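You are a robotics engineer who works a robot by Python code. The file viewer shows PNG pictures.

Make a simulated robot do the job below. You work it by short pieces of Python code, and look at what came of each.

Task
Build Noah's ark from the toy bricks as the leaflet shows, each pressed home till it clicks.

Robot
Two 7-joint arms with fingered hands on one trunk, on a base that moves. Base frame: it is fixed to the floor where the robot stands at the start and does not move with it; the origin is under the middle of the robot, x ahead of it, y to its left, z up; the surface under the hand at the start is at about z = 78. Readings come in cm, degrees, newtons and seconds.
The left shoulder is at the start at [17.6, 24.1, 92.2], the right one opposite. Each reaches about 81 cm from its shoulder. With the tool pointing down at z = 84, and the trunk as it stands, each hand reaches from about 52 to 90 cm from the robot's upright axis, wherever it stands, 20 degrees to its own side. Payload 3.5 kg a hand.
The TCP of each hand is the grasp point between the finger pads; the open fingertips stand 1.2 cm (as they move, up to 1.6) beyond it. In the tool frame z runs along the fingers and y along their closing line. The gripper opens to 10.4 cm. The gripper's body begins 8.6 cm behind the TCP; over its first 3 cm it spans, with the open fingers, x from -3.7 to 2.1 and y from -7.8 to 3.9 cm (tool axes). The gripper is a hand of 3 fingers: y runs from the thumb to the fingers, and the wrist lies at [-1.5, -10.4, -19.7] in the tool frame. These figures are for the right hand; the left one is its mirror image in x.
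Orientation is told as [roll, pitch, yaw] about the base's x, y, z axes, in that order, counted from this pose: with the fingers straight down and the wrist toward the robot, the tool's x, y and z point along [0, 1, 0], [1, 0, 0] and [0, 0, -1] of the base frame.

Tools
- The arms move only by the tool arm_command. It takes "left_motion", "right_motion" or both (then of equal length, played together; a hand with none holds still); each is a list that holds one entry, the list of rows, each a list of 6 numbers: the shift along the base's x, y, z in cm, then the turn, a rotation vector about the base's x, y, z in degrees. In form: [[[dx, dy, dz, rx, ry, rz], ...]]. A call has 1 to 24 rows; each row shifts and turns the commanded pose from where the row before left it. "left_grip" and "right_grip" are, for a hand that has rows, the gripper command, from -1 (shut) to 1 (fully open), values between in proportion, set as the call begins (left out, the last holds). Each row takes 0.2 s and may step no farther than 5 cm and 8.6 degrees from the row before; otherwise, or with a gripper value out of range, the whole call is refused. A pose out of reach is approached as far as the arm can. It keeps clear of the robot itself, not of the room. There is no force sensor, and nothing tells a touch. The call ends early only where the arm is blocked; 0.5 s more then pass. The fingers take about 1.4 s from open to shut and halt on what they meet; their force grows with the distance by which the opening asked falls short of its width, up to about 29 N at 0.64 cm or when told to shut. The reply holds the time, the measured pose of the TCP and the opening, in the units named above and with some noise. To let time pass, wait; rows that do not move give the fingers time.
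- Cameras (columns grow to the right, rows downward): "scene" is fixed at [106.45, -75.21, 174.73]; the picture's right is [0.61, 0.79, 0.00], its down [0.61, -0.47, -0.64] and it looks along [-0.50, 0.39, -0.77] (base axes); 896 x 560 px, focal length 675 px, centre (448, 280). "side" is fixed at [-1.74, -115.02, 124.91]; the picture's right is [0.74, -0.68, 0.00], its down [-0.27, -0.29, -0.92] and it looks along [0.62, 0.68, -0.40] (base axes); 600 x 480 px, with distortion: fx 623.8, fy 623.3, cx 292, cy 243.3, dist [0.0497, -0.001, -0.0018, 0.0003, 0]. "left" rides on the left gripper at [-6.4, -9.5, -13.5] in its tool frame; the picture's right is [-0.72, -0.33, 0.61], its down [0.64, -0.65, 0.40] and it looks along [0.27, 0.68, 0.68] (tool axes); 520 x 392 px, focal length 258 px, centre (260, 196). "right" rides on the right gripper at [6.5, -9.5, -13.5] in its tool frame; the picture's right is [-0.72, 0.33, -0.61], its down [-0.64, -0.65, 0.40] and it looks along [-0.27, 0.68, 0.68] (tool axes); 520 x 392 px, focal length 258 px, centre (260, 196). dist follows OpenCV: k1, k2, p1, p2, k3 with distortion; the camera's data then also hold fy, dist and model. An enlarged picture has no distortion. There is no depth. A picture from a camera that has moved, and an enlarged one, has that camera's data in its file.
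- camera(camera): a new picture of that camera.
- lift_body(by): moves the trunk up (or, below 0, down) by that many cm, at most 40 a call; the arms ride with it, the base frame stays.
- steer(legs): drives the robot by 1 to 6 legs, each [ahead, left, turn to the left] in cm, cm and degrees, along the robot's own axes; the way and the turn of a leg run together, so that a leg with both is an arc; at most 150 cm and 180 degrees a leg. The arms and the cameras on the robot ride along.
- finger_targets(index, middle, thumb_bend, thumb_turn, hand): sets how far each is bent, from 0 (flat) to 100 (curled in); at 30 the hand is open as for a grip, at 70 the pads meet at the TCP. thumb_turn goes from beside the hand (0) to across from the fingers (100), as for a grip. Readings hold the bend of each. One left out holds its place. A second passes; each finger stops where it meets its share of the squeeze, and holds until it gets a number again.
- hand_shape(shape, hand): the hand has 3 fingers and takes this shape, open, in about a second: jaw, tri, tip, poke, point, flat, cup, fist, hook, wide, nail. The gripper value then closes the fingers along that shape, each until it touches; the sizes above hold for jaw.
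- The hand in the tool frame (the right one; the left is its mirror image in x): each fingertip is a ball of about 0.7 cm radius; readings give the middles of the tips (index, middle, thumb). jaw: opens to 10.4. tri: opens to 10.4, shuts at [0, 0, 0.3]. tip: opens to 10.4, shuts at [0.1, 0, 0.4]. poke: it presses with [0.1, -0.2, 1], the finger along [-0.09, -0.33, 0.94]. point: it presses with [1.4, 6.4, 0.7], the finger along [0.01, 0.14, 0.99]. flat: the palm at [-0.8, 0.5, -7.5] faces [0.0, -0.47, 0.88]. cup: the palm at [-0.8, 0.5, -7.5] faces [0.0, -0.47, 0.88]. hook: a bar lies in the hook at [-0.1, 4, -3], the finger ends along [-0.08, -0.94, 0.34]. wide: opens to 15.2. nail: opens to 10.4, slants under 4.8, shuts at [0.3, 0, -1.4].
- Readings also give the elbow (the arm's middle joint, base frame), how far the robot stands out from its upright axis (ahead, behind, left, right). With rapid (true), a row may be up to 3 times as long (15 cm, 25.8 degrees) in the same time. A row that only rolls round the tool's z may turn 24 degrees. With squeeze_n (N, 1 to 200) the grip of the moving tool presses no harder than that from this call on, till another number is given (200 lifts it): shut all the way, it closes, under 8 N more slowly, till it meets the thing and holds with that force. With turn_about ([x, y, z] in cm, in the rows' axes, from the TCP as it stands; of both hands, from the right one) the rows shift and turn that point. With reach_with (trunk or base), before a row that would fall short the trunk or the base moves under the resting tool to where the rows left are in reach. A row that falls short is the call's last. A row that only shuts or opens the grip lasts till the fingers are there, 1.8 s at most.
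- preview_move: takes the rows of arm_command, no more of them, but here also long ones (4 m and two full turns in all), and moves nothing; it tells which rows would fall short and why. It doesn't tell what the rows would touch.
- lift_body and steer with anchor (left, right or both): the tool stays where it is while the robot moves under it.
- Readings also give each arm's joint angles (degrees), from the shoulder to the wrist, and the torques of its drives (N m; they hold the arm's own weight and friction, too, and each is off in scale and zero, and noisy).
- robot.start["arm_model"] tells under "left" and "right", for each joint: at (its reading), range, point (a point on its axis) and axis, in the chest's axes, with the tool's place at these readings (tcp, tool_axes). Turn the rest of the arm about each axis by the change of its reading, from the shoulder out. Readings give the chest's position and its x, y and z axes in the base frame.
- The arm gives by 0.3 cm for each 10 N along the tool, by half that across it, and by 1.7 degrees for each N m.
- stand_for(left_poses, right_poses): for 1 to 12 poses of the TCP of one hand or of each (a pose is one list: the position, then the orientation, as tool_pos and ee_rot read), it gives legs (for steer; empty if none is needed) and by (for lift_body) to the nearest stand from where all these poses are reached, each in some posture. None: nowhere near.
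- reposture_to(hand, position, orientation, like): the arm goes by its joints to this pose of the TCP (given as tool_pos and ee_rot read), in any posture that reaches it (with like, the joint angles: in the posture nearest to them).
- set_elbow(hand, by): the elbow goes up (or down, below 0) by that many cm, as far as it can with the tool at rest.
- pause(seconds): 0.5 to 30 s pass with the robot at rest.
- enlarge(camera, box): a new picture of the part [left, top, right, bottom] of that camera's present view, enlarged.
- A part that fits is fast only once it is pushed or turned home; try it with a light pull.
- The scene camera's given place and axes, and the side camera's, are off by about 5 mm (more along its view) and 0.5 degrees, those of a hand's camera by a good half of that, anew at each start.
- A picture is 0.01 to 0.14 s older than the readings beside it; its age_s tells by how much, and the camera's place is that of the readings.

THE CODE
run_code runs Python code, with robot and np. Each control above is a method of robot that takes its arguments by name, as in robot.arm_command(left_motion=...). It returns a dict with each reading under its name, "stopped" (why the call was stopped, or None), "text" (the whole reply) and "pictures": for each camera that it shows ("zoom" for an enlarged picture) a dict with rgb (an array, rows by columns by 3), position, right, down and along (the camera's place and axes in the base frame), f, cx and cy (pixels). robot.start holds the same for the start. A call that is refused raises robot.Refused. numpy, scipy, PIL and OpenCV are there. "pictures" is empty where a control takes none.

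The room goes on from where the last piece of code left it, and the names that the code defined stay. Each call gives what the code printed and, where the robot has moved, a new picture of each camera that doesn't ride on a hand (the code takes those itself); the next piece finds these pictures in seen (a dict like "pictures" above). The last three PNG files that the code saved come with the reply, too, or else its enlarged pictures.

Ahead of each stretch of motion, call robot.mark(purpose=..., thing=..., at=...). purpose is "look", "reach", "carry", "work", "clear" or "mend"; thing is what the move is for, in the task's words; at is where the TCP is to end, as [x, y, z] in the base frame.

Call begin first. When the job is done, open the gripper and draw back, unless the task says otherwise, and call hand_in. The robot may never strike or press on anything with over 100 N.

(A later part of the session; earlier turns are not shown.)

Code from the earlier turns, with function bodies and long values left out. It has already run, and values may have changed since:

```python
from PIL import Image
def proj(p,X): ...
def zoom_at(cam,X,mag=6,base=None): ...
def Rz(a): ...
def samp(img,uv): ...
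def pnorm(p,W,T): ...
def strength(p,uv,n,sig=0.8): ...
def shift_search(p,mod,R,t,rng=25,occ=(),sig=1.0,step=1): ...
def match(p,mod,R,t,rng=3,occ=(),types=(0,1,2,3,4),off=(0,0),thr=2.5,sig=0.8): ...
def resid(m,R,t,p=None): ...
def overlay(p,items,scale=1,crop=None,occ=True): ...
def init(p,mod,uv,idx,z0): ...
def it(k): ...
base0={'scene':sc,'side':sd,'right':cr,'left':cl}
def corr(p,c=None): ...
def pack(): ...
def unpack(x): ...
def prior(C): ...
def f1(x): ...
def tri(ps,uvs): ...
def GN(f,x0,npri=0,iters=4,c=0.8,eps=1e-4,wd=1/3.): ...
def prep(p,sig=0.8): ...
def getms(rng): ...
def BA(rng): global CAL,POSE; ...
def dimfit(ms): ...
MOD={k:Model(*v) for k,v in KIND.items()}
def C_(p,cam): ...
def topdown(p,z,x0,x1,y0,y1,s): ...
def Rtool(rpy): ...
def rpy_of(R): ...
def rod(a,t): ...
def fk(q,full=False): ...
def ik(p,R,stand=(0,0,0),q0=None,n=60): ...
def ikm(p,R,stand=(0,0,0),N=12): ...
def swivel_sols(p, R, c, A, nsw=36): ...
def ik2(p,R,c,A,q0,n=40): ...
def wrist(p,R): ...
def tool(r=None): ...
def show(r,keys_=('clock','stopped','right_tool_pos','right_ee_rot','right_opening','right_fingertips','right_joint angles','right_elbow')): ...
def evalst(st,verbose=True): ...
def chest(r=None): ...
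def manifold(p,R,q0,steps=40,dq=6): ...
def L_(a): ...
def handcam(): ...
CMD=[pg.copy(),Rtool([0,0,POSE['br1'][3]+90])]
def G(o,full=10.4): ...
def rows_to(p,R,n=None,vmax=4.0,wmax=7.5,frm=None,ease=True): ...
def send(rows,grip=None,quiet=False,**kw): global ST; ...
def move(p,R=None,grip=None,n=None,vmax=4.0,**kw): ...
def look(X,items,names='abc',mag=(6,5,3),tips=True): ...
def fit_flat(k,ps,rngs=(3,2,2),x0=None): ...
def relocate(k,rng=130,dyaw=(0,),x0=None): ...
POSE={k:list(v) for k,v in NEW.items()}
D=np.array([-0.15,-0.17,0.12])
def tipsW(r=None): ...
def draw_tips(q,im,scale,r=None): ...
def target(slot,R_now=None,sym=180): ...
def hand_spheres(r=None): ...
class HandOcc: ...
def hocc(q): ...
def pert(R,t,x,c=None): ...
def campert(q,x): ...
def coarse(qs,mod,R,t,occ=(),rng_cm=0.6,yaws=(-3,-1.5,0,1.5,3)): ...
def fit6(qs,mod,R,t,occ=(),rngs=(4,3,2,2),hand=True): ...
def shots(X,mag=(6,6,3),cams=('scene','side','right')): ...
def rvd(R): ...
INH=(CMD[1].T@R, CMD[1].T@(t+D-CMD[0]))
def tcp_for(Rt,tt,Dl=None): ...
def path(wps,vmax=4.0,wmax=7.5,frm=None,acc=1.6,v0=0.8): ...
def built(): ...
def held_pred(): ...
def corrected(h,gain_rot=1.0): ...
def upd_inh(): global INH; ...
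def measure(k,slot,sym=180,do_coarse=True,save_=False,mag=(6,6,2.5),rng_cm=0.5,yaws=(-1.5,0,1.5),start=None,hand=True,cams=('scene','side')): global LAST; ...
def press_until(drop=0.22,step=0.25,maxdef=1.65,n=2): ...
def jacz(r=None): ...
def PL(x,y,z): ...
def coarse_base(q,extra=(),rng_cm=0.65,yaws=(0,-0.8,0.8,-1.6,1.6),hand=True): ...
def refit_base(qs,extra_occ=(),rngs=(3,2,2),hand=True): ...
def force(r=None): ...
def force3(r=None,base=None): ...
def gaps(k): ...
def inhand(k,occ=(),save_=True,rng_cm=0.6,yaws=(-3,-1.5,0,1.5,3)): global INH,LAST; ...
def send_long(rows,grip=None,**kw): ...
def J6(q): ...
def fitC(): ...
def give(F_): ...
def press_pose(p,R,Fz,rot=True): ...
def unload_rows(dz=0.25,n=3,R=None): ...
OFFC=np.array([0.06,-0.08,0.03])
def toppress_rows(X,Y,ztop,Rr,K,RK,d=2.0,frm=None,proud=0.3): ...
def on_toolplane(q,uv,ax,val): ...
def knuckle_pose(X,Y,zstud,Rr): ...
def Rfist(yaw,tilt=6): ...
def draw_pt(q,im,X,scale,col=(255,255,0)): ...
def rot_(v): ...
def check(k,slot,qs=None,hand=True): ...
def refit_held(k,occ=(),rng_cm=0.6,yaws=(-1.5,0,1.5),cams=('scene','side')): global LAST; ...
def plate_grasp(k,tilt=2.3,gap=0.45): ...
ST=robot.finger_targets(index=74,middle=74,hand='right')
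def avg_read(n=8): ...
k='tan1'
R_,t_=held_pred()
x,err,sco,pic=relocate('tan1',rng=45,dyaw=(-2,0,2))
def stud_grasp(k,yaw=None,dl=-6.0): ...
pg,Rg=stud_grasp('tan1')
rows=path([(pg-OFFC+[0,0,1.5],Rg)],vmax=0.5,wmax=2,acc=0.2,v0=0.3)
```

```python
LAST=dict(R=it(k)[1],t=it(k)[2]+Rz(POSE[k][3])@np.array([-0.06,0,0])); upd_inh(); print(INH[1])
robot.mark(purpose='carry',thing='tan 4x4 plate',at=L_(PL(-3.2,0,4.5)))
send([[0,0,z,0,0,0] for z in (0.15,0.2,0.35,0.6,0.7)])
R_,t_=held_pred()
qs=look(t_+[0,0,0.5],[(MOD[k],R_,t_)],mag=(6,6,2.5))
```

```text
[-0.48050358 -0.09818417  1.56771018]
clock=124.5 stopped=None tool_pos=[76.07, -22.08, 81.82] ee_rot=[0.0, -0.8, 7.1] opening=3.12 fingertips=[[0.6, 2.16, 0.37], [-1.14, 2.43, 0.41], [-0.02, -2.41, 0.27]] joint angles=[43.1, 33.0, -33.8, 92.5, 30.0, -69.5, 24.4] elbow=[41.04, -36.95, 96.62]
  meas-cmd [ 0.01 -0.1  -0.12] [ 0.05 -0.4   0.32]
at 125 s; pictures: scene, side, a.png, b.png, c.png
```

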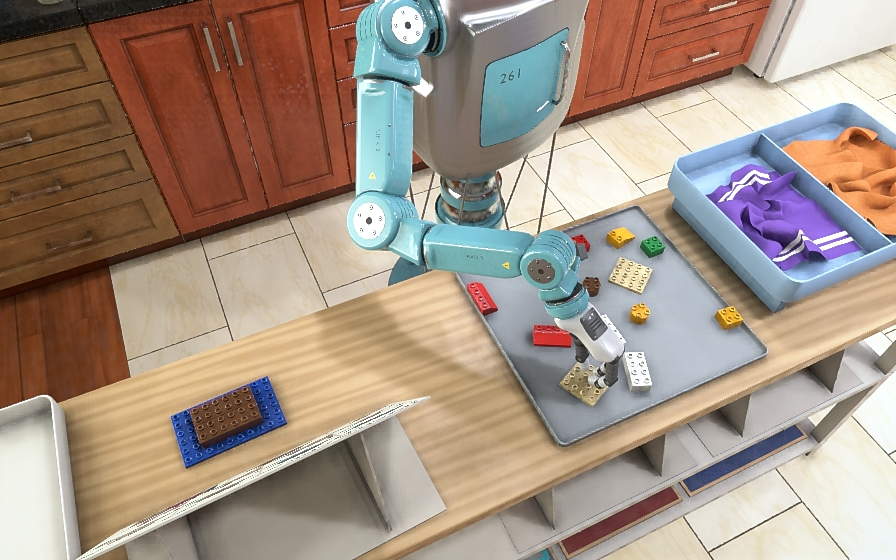

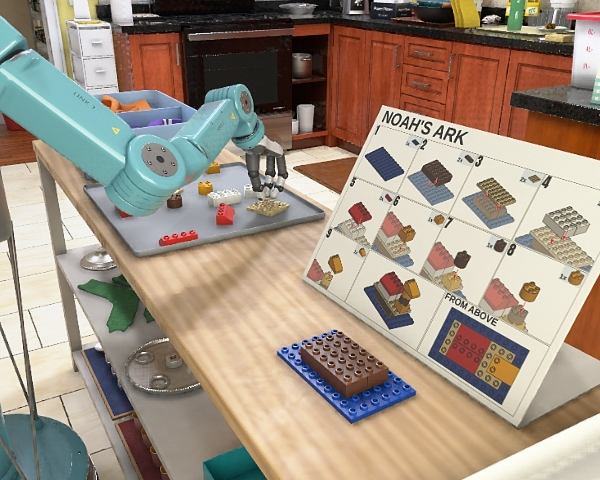

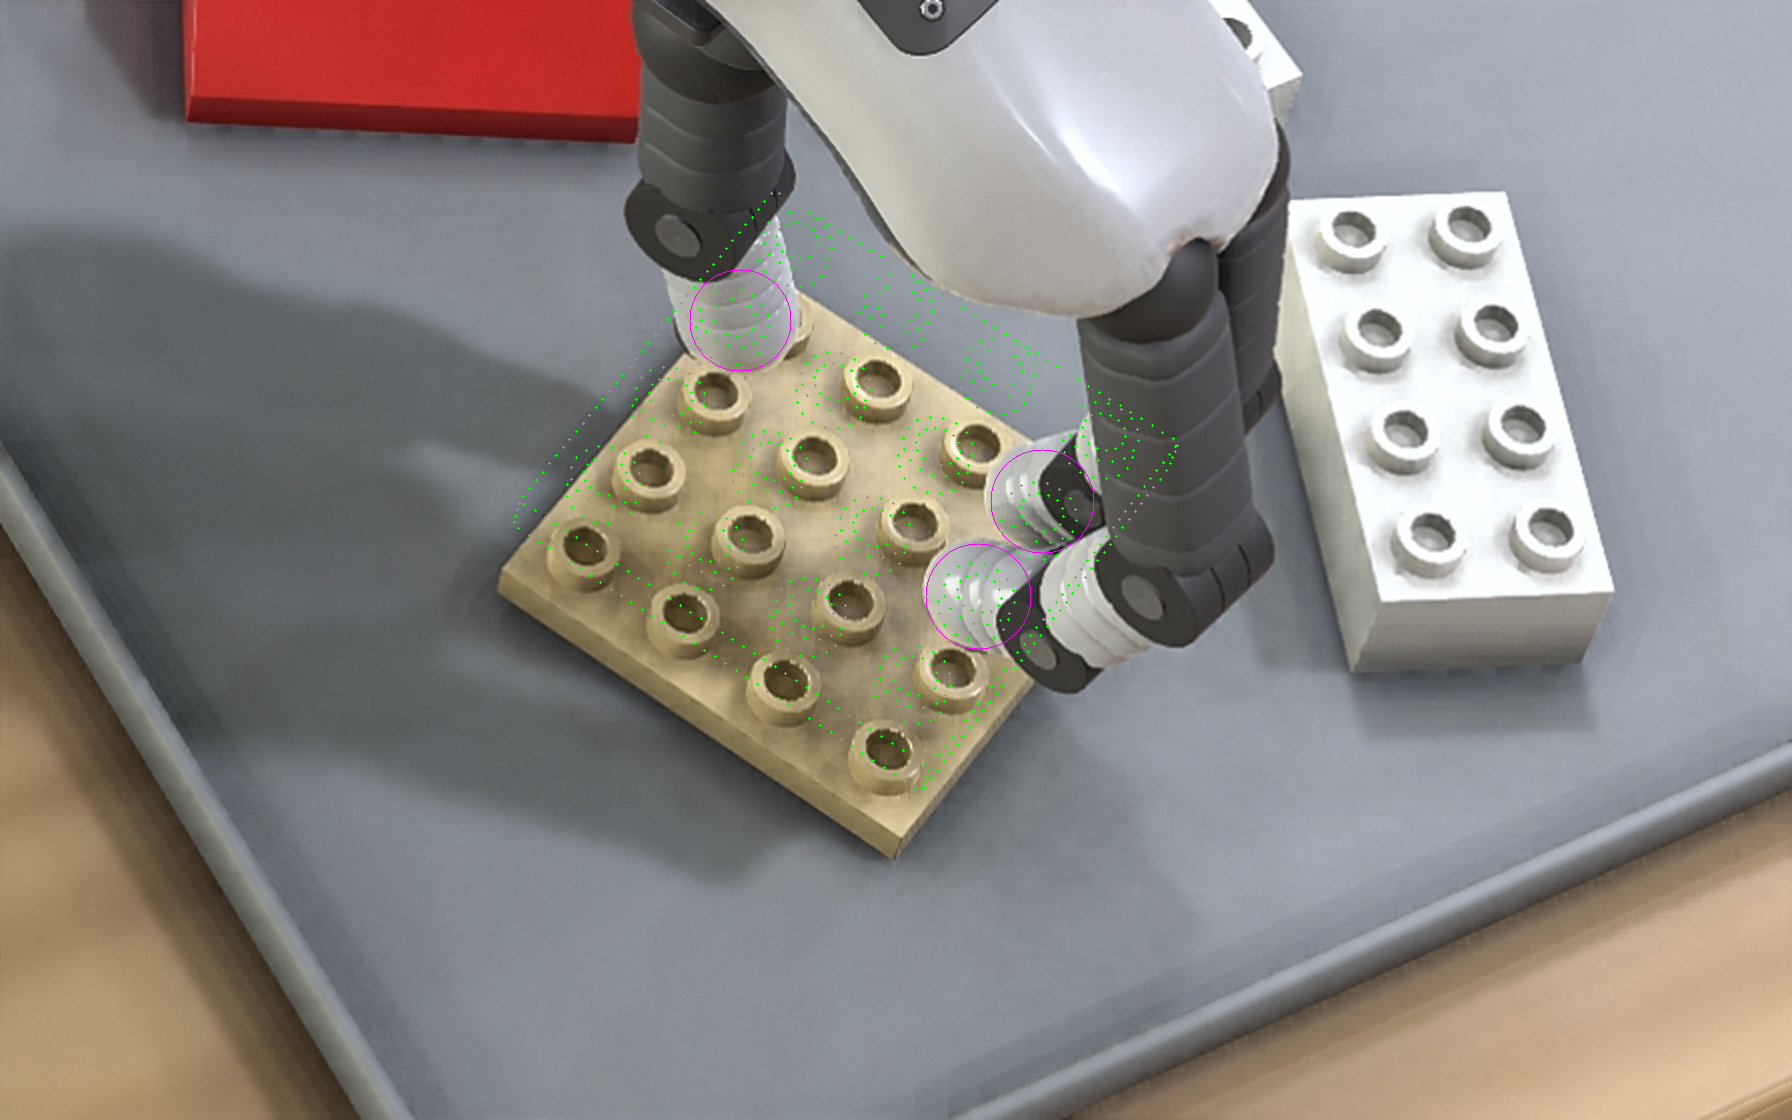

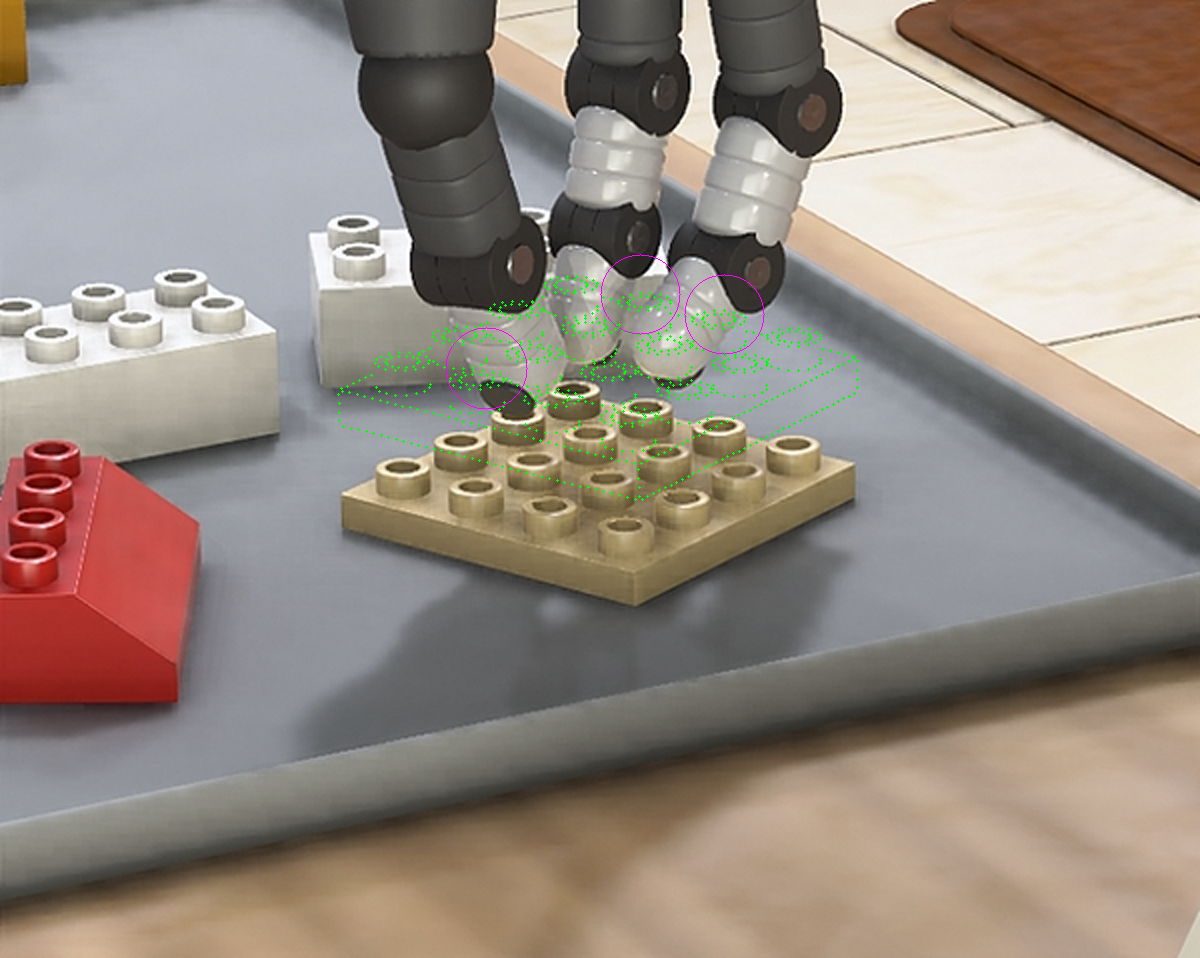

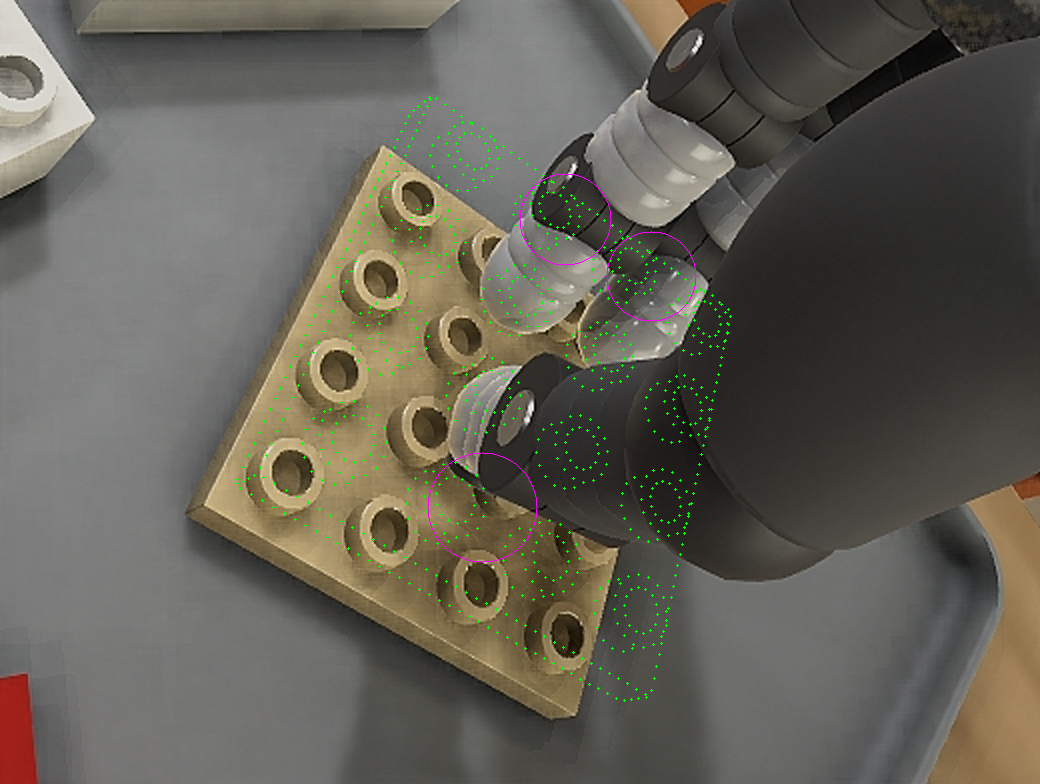

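```python
robot.mark(purpose='mend',thing='tan 4x4 plate',at=L_(tool()[0]))
def big(cam,X,mag,name,crop=None,up=3):
    q=corr(zoom_at(cam,X,mag,handcam() if cam=='right' else base0[cam])); im=Image.fromarray(q['rgb'])
    if crop: 
        w,h=im.size; im=im.crop((w//2-crop[0],h//2-crop[1],w//2+crop[0],h//2+crop[1]))
    im=im.resize((im.size[0]*up,im.size[1]*up),Image.LANCZOS); im.save(name+'.png'); return q
ST=robot.hand_shape(shape='nail',hand='right'); show(ST); print(ST['right_bend'])
send([[0]*6],G(6.6),squeeze_n=5); print(ST['right_bend'])
X=tool()[0]-D+[0,0,1]
big('side',X,6,'a',(220,170),3); big('scene',X,6,'b',(300,220),2); big('right',X,2,'c',None,2)
```

```text
clock=126.2 stopped=None tool_pos=[76.06, -22.1, 81.8] ee_rot=[0.0, -0.7, 7.0] opening=9.57 fingertips=[[0.07, 4.96, 0.47], [-0.9, -0.44, -4.51], [-0.02, -5.49, 0.36]] joint angles=[43.1, 33.0, -33.8, 92.5, 30.0, -69.5, 24.4] elbow=[41.19, -36.87, 96.51]
[35.0, 92.0, 32.0, 98.0]
clock=127.6 stopped=None tool_pos=[76.06, -22.1, 81.8] ee_rot=[0.0, -0.7, 7.0] opening=6.84 fingertips=[[0.02, 3.76, 0.04], [-0.88, -0.45, -4.82], [0.1, -3.92, 0.16]] joint angles=[43.1, 33.0, -33.8, 92.5, 30.0, -69.5, 24.4] elbow=[41.19, -36.87, 96.51]
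  meas-cmd [-0.   -0.12 -0.14] [ 0.04 -0.3   0.22]
[48.0, 93.0, 42.0, 100.0]
at 128 s; pictures: scene, side, a.png, b.png, c.png
```

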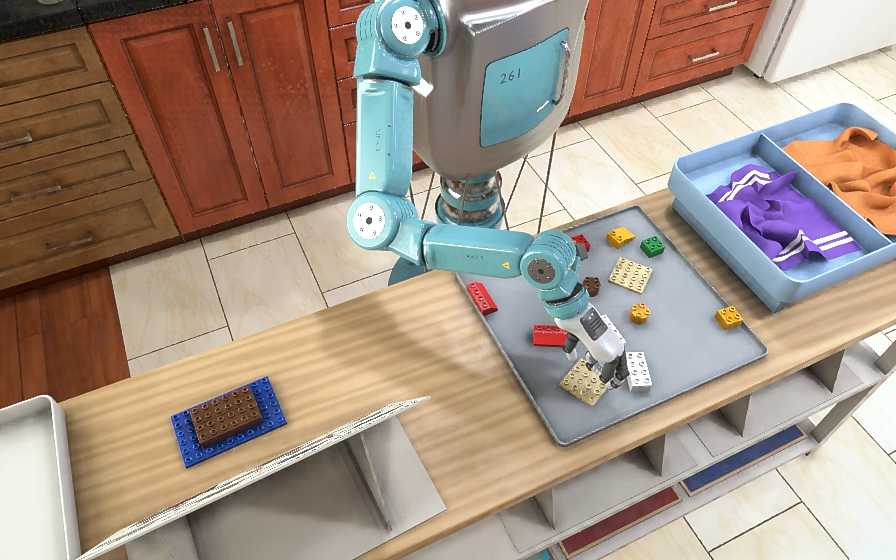

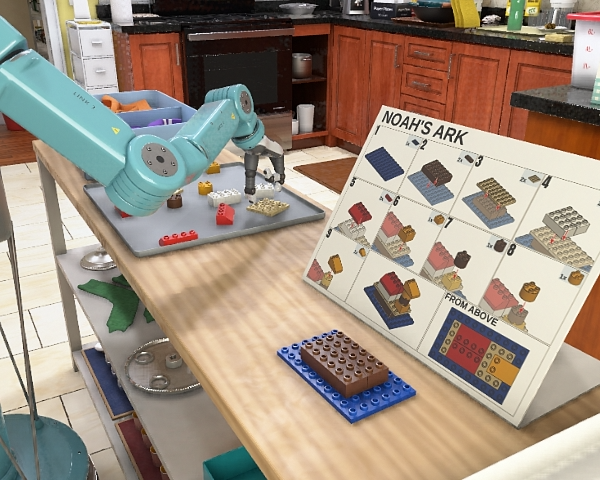

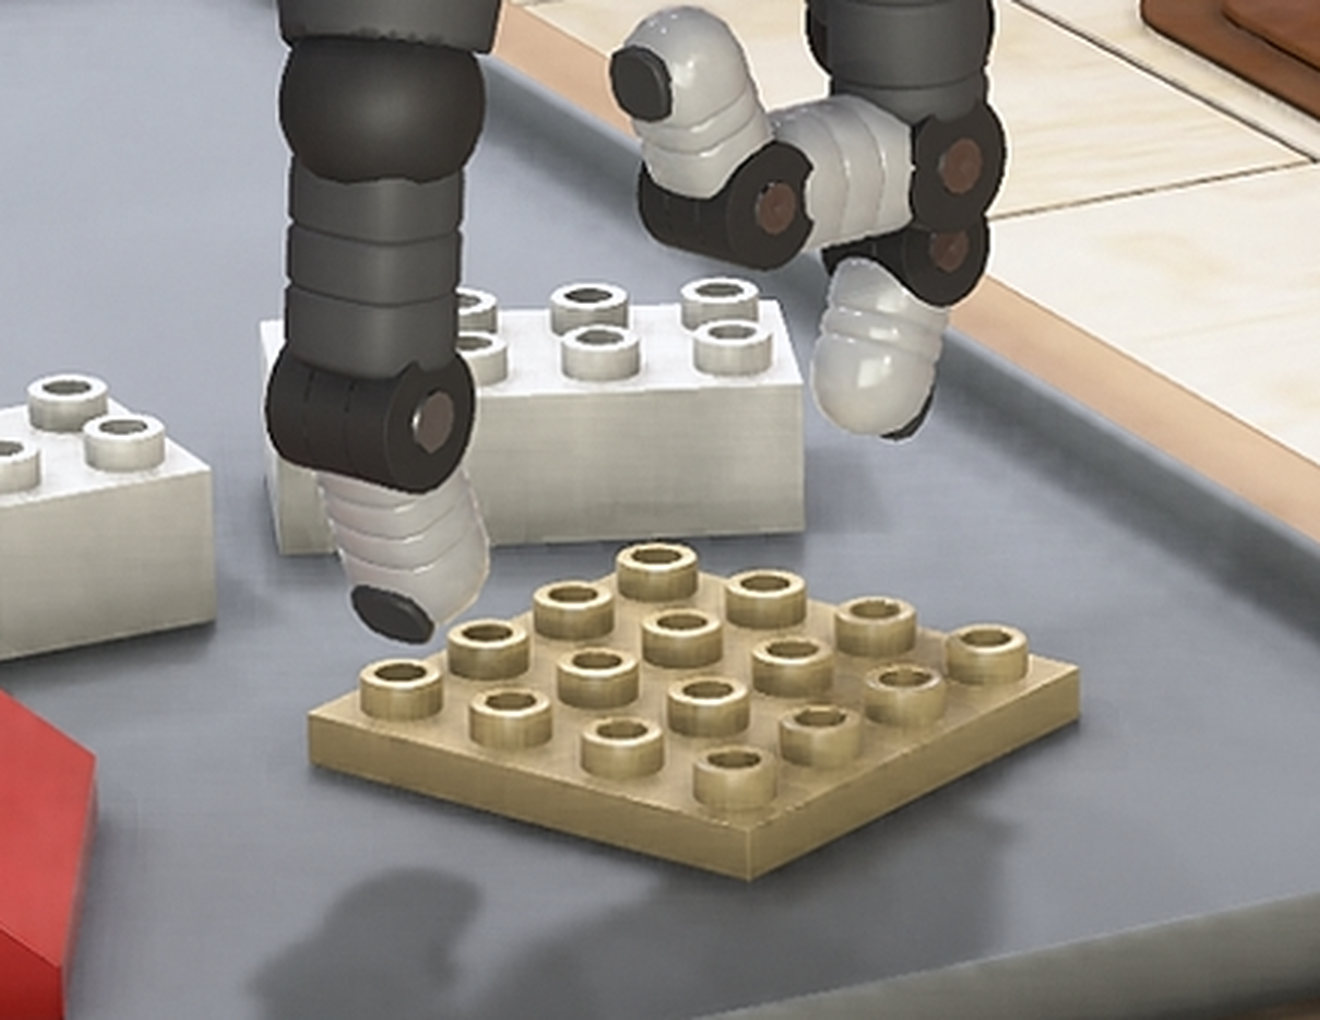

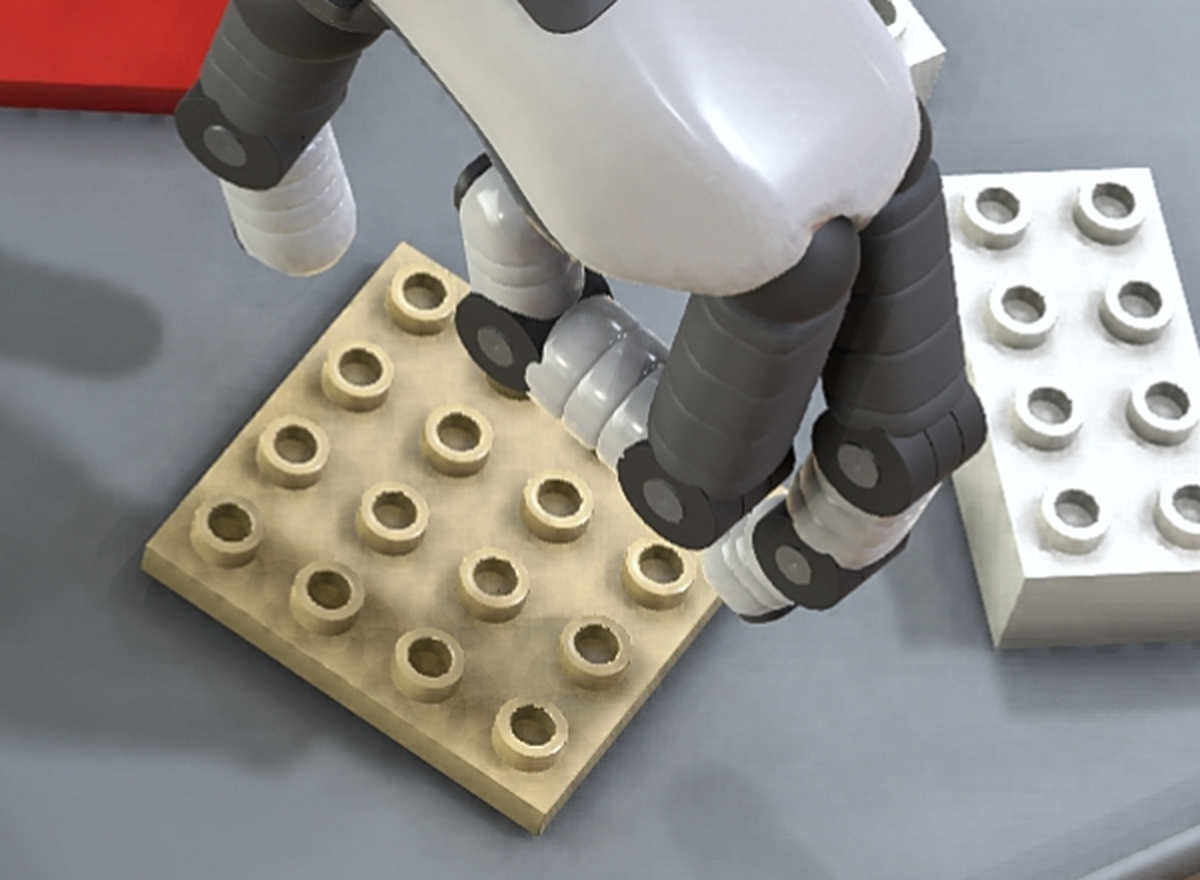

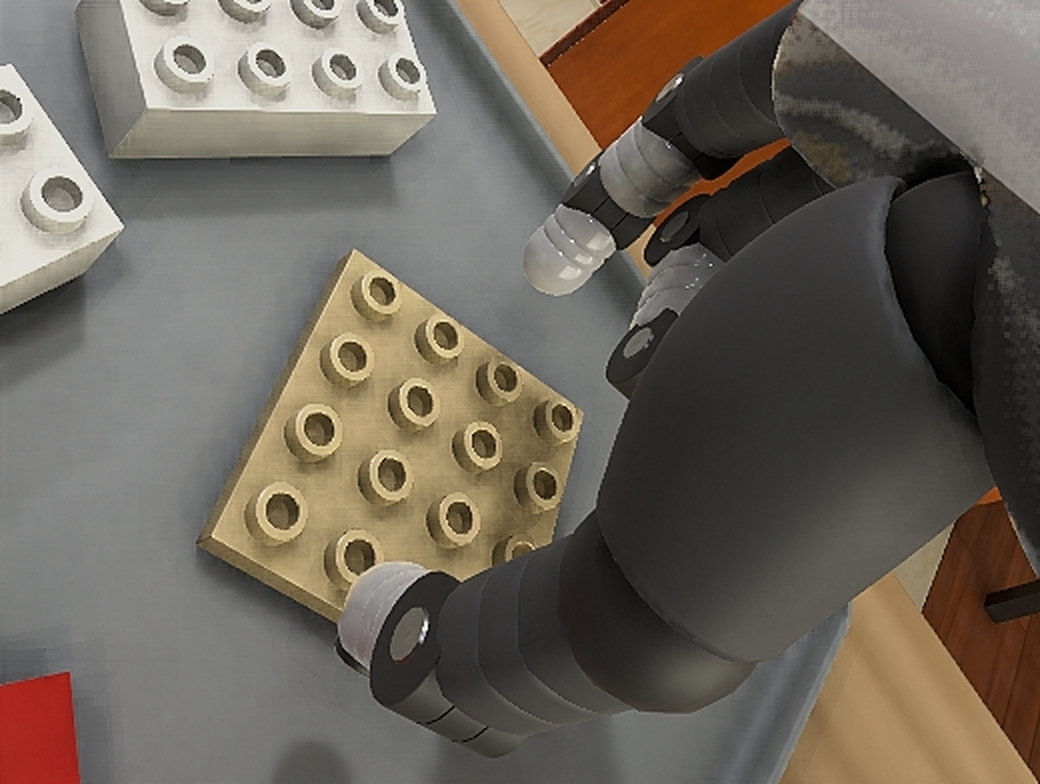

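```python
send([[0]*6],G(1.2),squeeze_n=200); print(ST['right_bend'])
X=tool()[0]-D+[0,0,1.5]
big('side',X,6,'a',(170,130),4); big('scene',X,6,'b',(240,180),3); big('right',X,3,'c',None,2)
```

```text
clock=129.7 stopped=None tool_pos=[76.06, -22.1, 81.8] ee_rot=[0.0, -0.7, 7.0] opening=1.23 fingertips=[[0.3, 1.34, -1.48], [-0.89, -0.43, -4.67], [0.19, -1.45, -1.5]] joint angles=[43.1, 33.0, -33.8, 92.5, 30.0, -69.5, 24.4] elbow=[41.19, -36.87, 96.51]
  meas-cmd [-0.   -0.12 -0.14] [ 0.04 -0.3   0.22]
[74.0, 93.0, 50.0, 100.0]
at 130 s; pictures: scene, side, a.png, b.png, c.png
```

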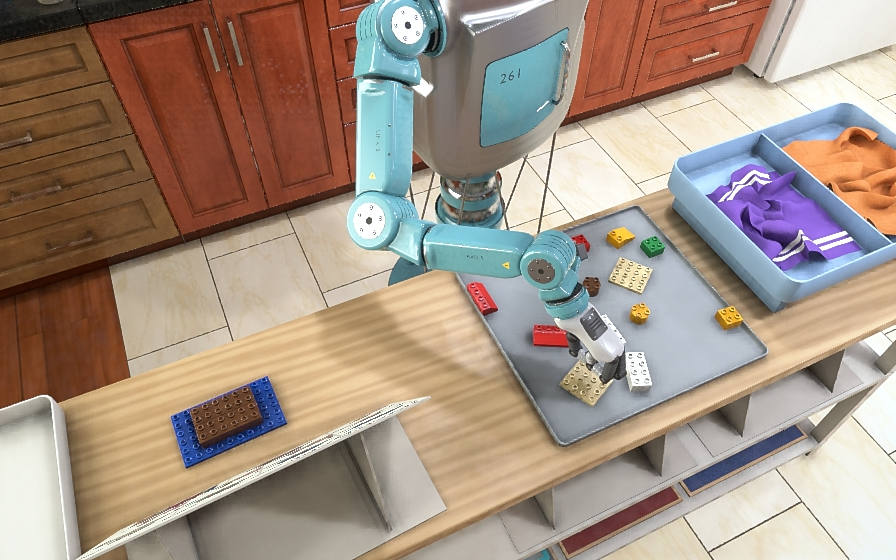

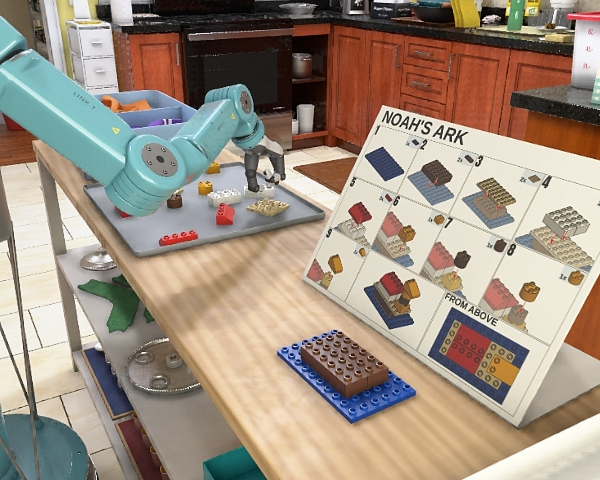

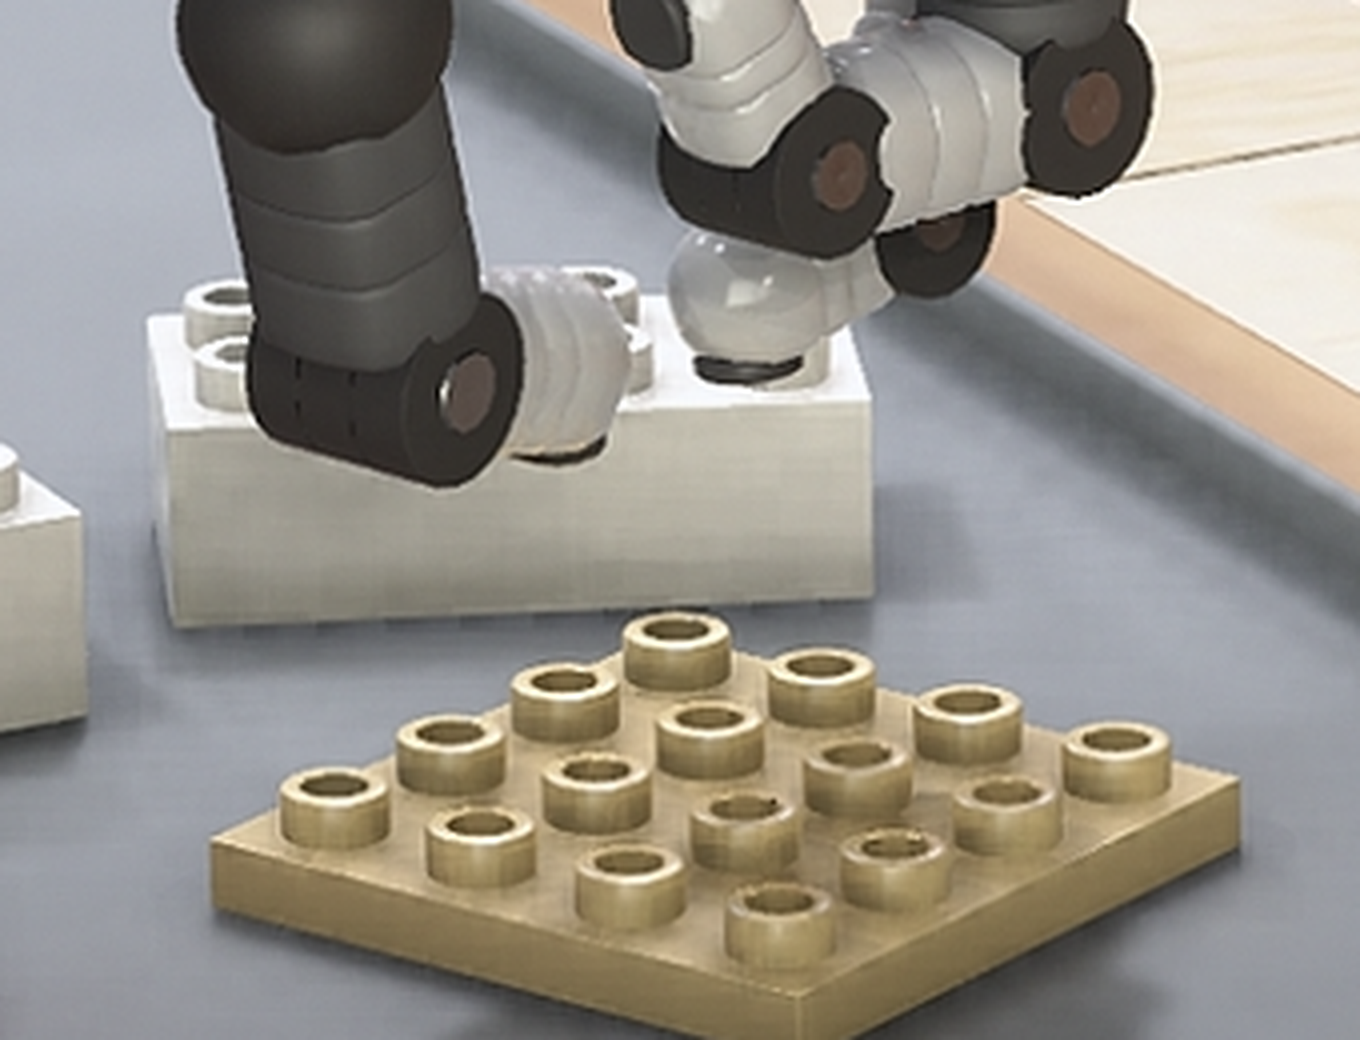

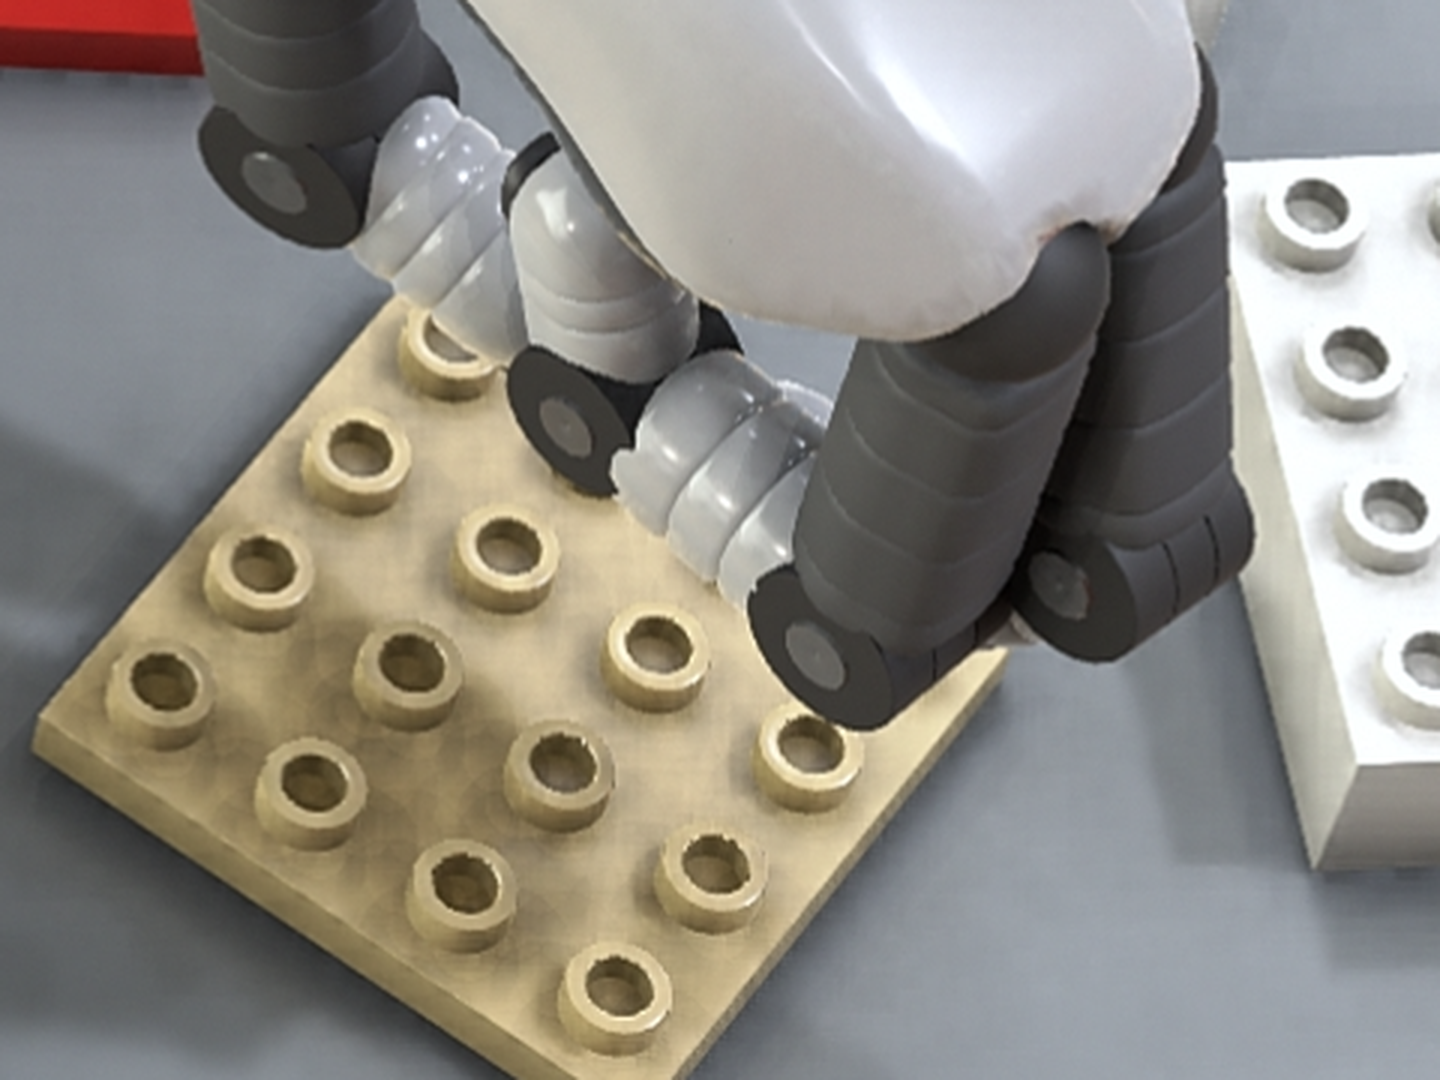

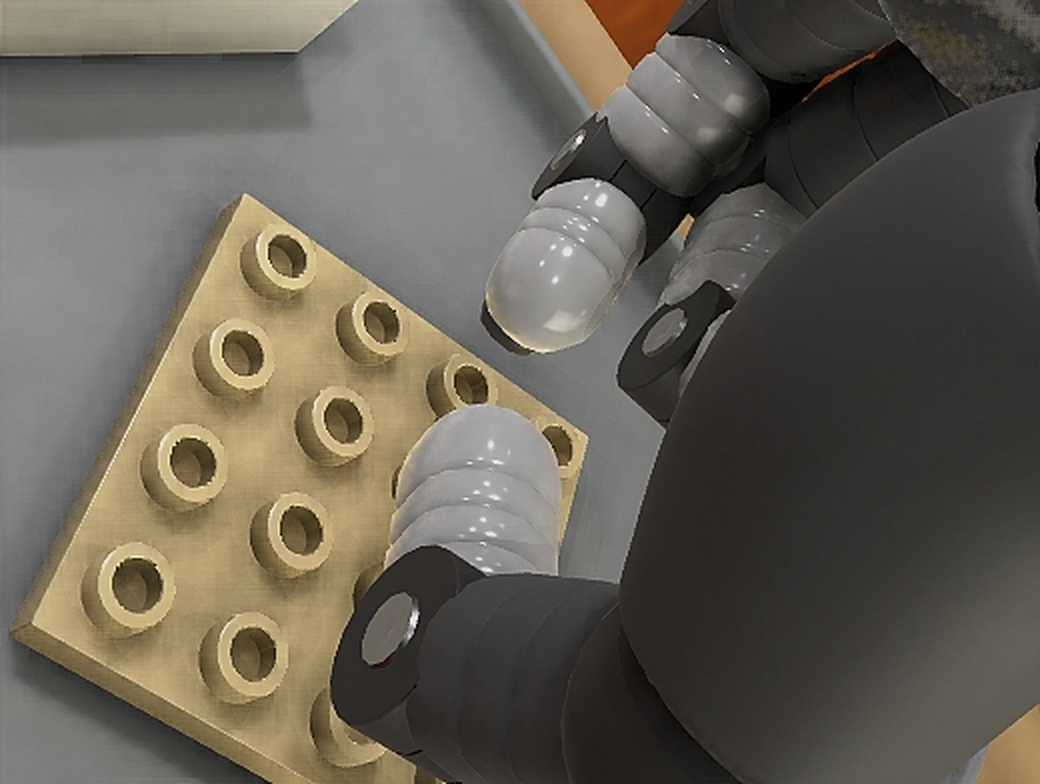

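```python
import cv2
def tipview(cam,X,mag,name,crop,up,extra=()):
    q=corr(zoom_at(cam,X,mag,handcam() if cam=='right' else base0[cam])); h,w=q['rgb'].shape[:2]
    im=cv2.resize(np.ascontiguousarray(q['rgb']),None,fx=up,fy=up,interpolation=cv2.INTER_LANCZOS4)
    T=tipsW()-D
    def P(x): return tuple(int(round(v)) for v in (np.array(proj(q,np.array(x,float))).ravel()+0.5)*up)
    for t in T:
        r=int(0.7*q['f']/((t-np.array(q['position']))@np.array(q['along']))*up)
        cv2.circle(im,P(t),r,(255,0,255),1); cv2.circle(im,P(t),2,(255,0,255),-1)
        Rr=tool()[1]
        for dz,col in ((0.7,(0,255,0)),(0.9,(0,200,255))):
            pts=[t+Rr@np.array([0.45*np.cos(a),0.45*np.sin(a),0])-[0,0,dz] for a in np.linspace(0,2*np.pi,24)]
            for p_ in pts: cv2.circle(im,P(p_),1,col,-1)
    if crop: im=im[(h//2-crop[1])*up:(h//2+crop[1])*up,(w//2-crop[0])*up:(w//2+crop[0])*up]
    Image.fromarray(im).save(name+'.png'); return q
X=tipsW()[[0,2]].mean(0)-D
tipview('side',X,6,'a',(110,70),6); tipview('right',X,4,'b',None,2)
print(robot.start['arm_model'].keys())
```

```text
dict_keys(['left', 'right'])
at 130 s; pictures: a.png, b.png
```

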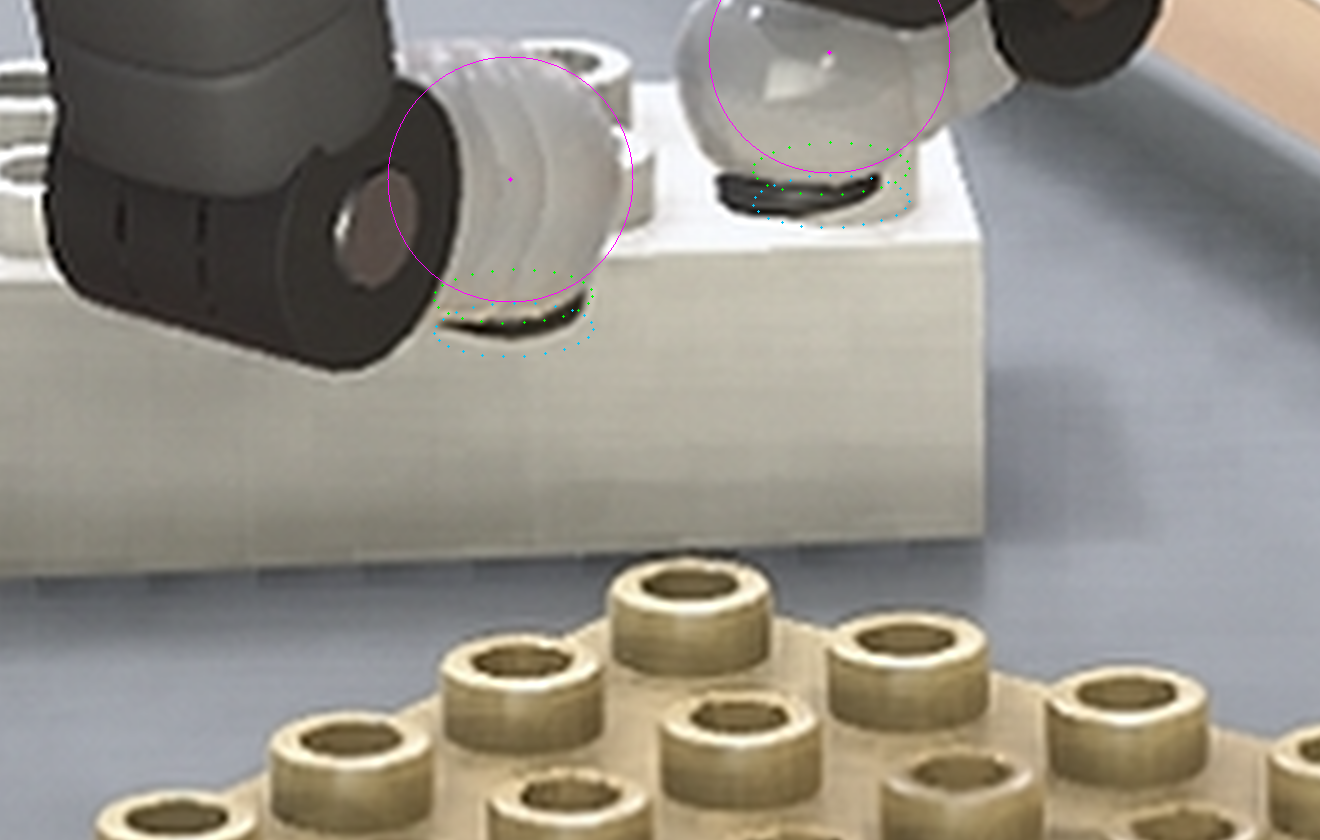

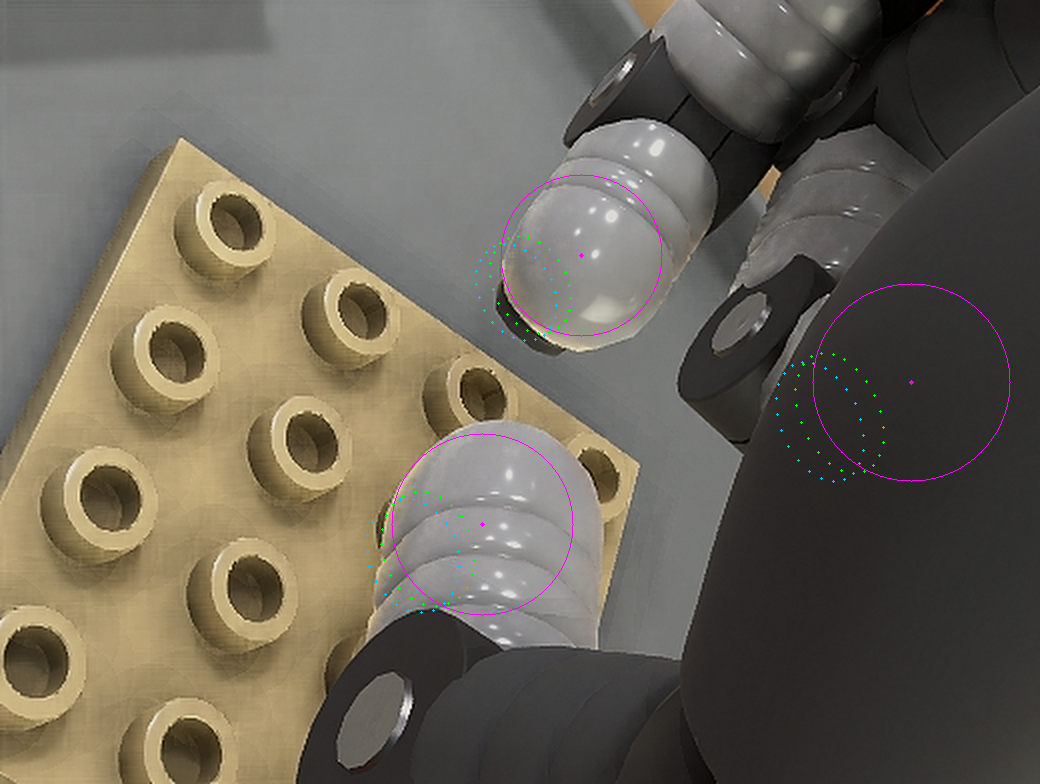

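```python
robot.mark(purpose='mend',thing='tan 4x4 plate',at=L_(tool()[0]))
send([[0]*6],G(5.6)); print(ST['right_bend'])
X=tipsW()[[0,2]].mean(0)-D
tipview('side',X,6,'a',(130,80),5); tipview('right',X,2.5,'b',None,2); tipview('scene',X,6,'c',(220,150),3)
```

```text
clock=130.6 stopped=None tool_pos=[76.06, -22.1, 81.8] ee_rot=[0.0, -0.7, 7.0] opening=5.55 fingertips=[[-0.02, 3.49, -0.83], [-0.89, -0.43, -4.67], [0.02, -3.5, -0.94]] joint angles=[43.1, 33.0, -33.8, 92.5, 30.0, -69.5, 24.4] elbow=[41.19, -36.87, 96.51]
  meas-cmd [-0.   -0.12 -0.14] [ 0.04 -0.3   0.22]
[53.0, 93.0, 38.0, 100.0]
at 131 s; pictures: scene, side, a.png, b.png, c.png
```

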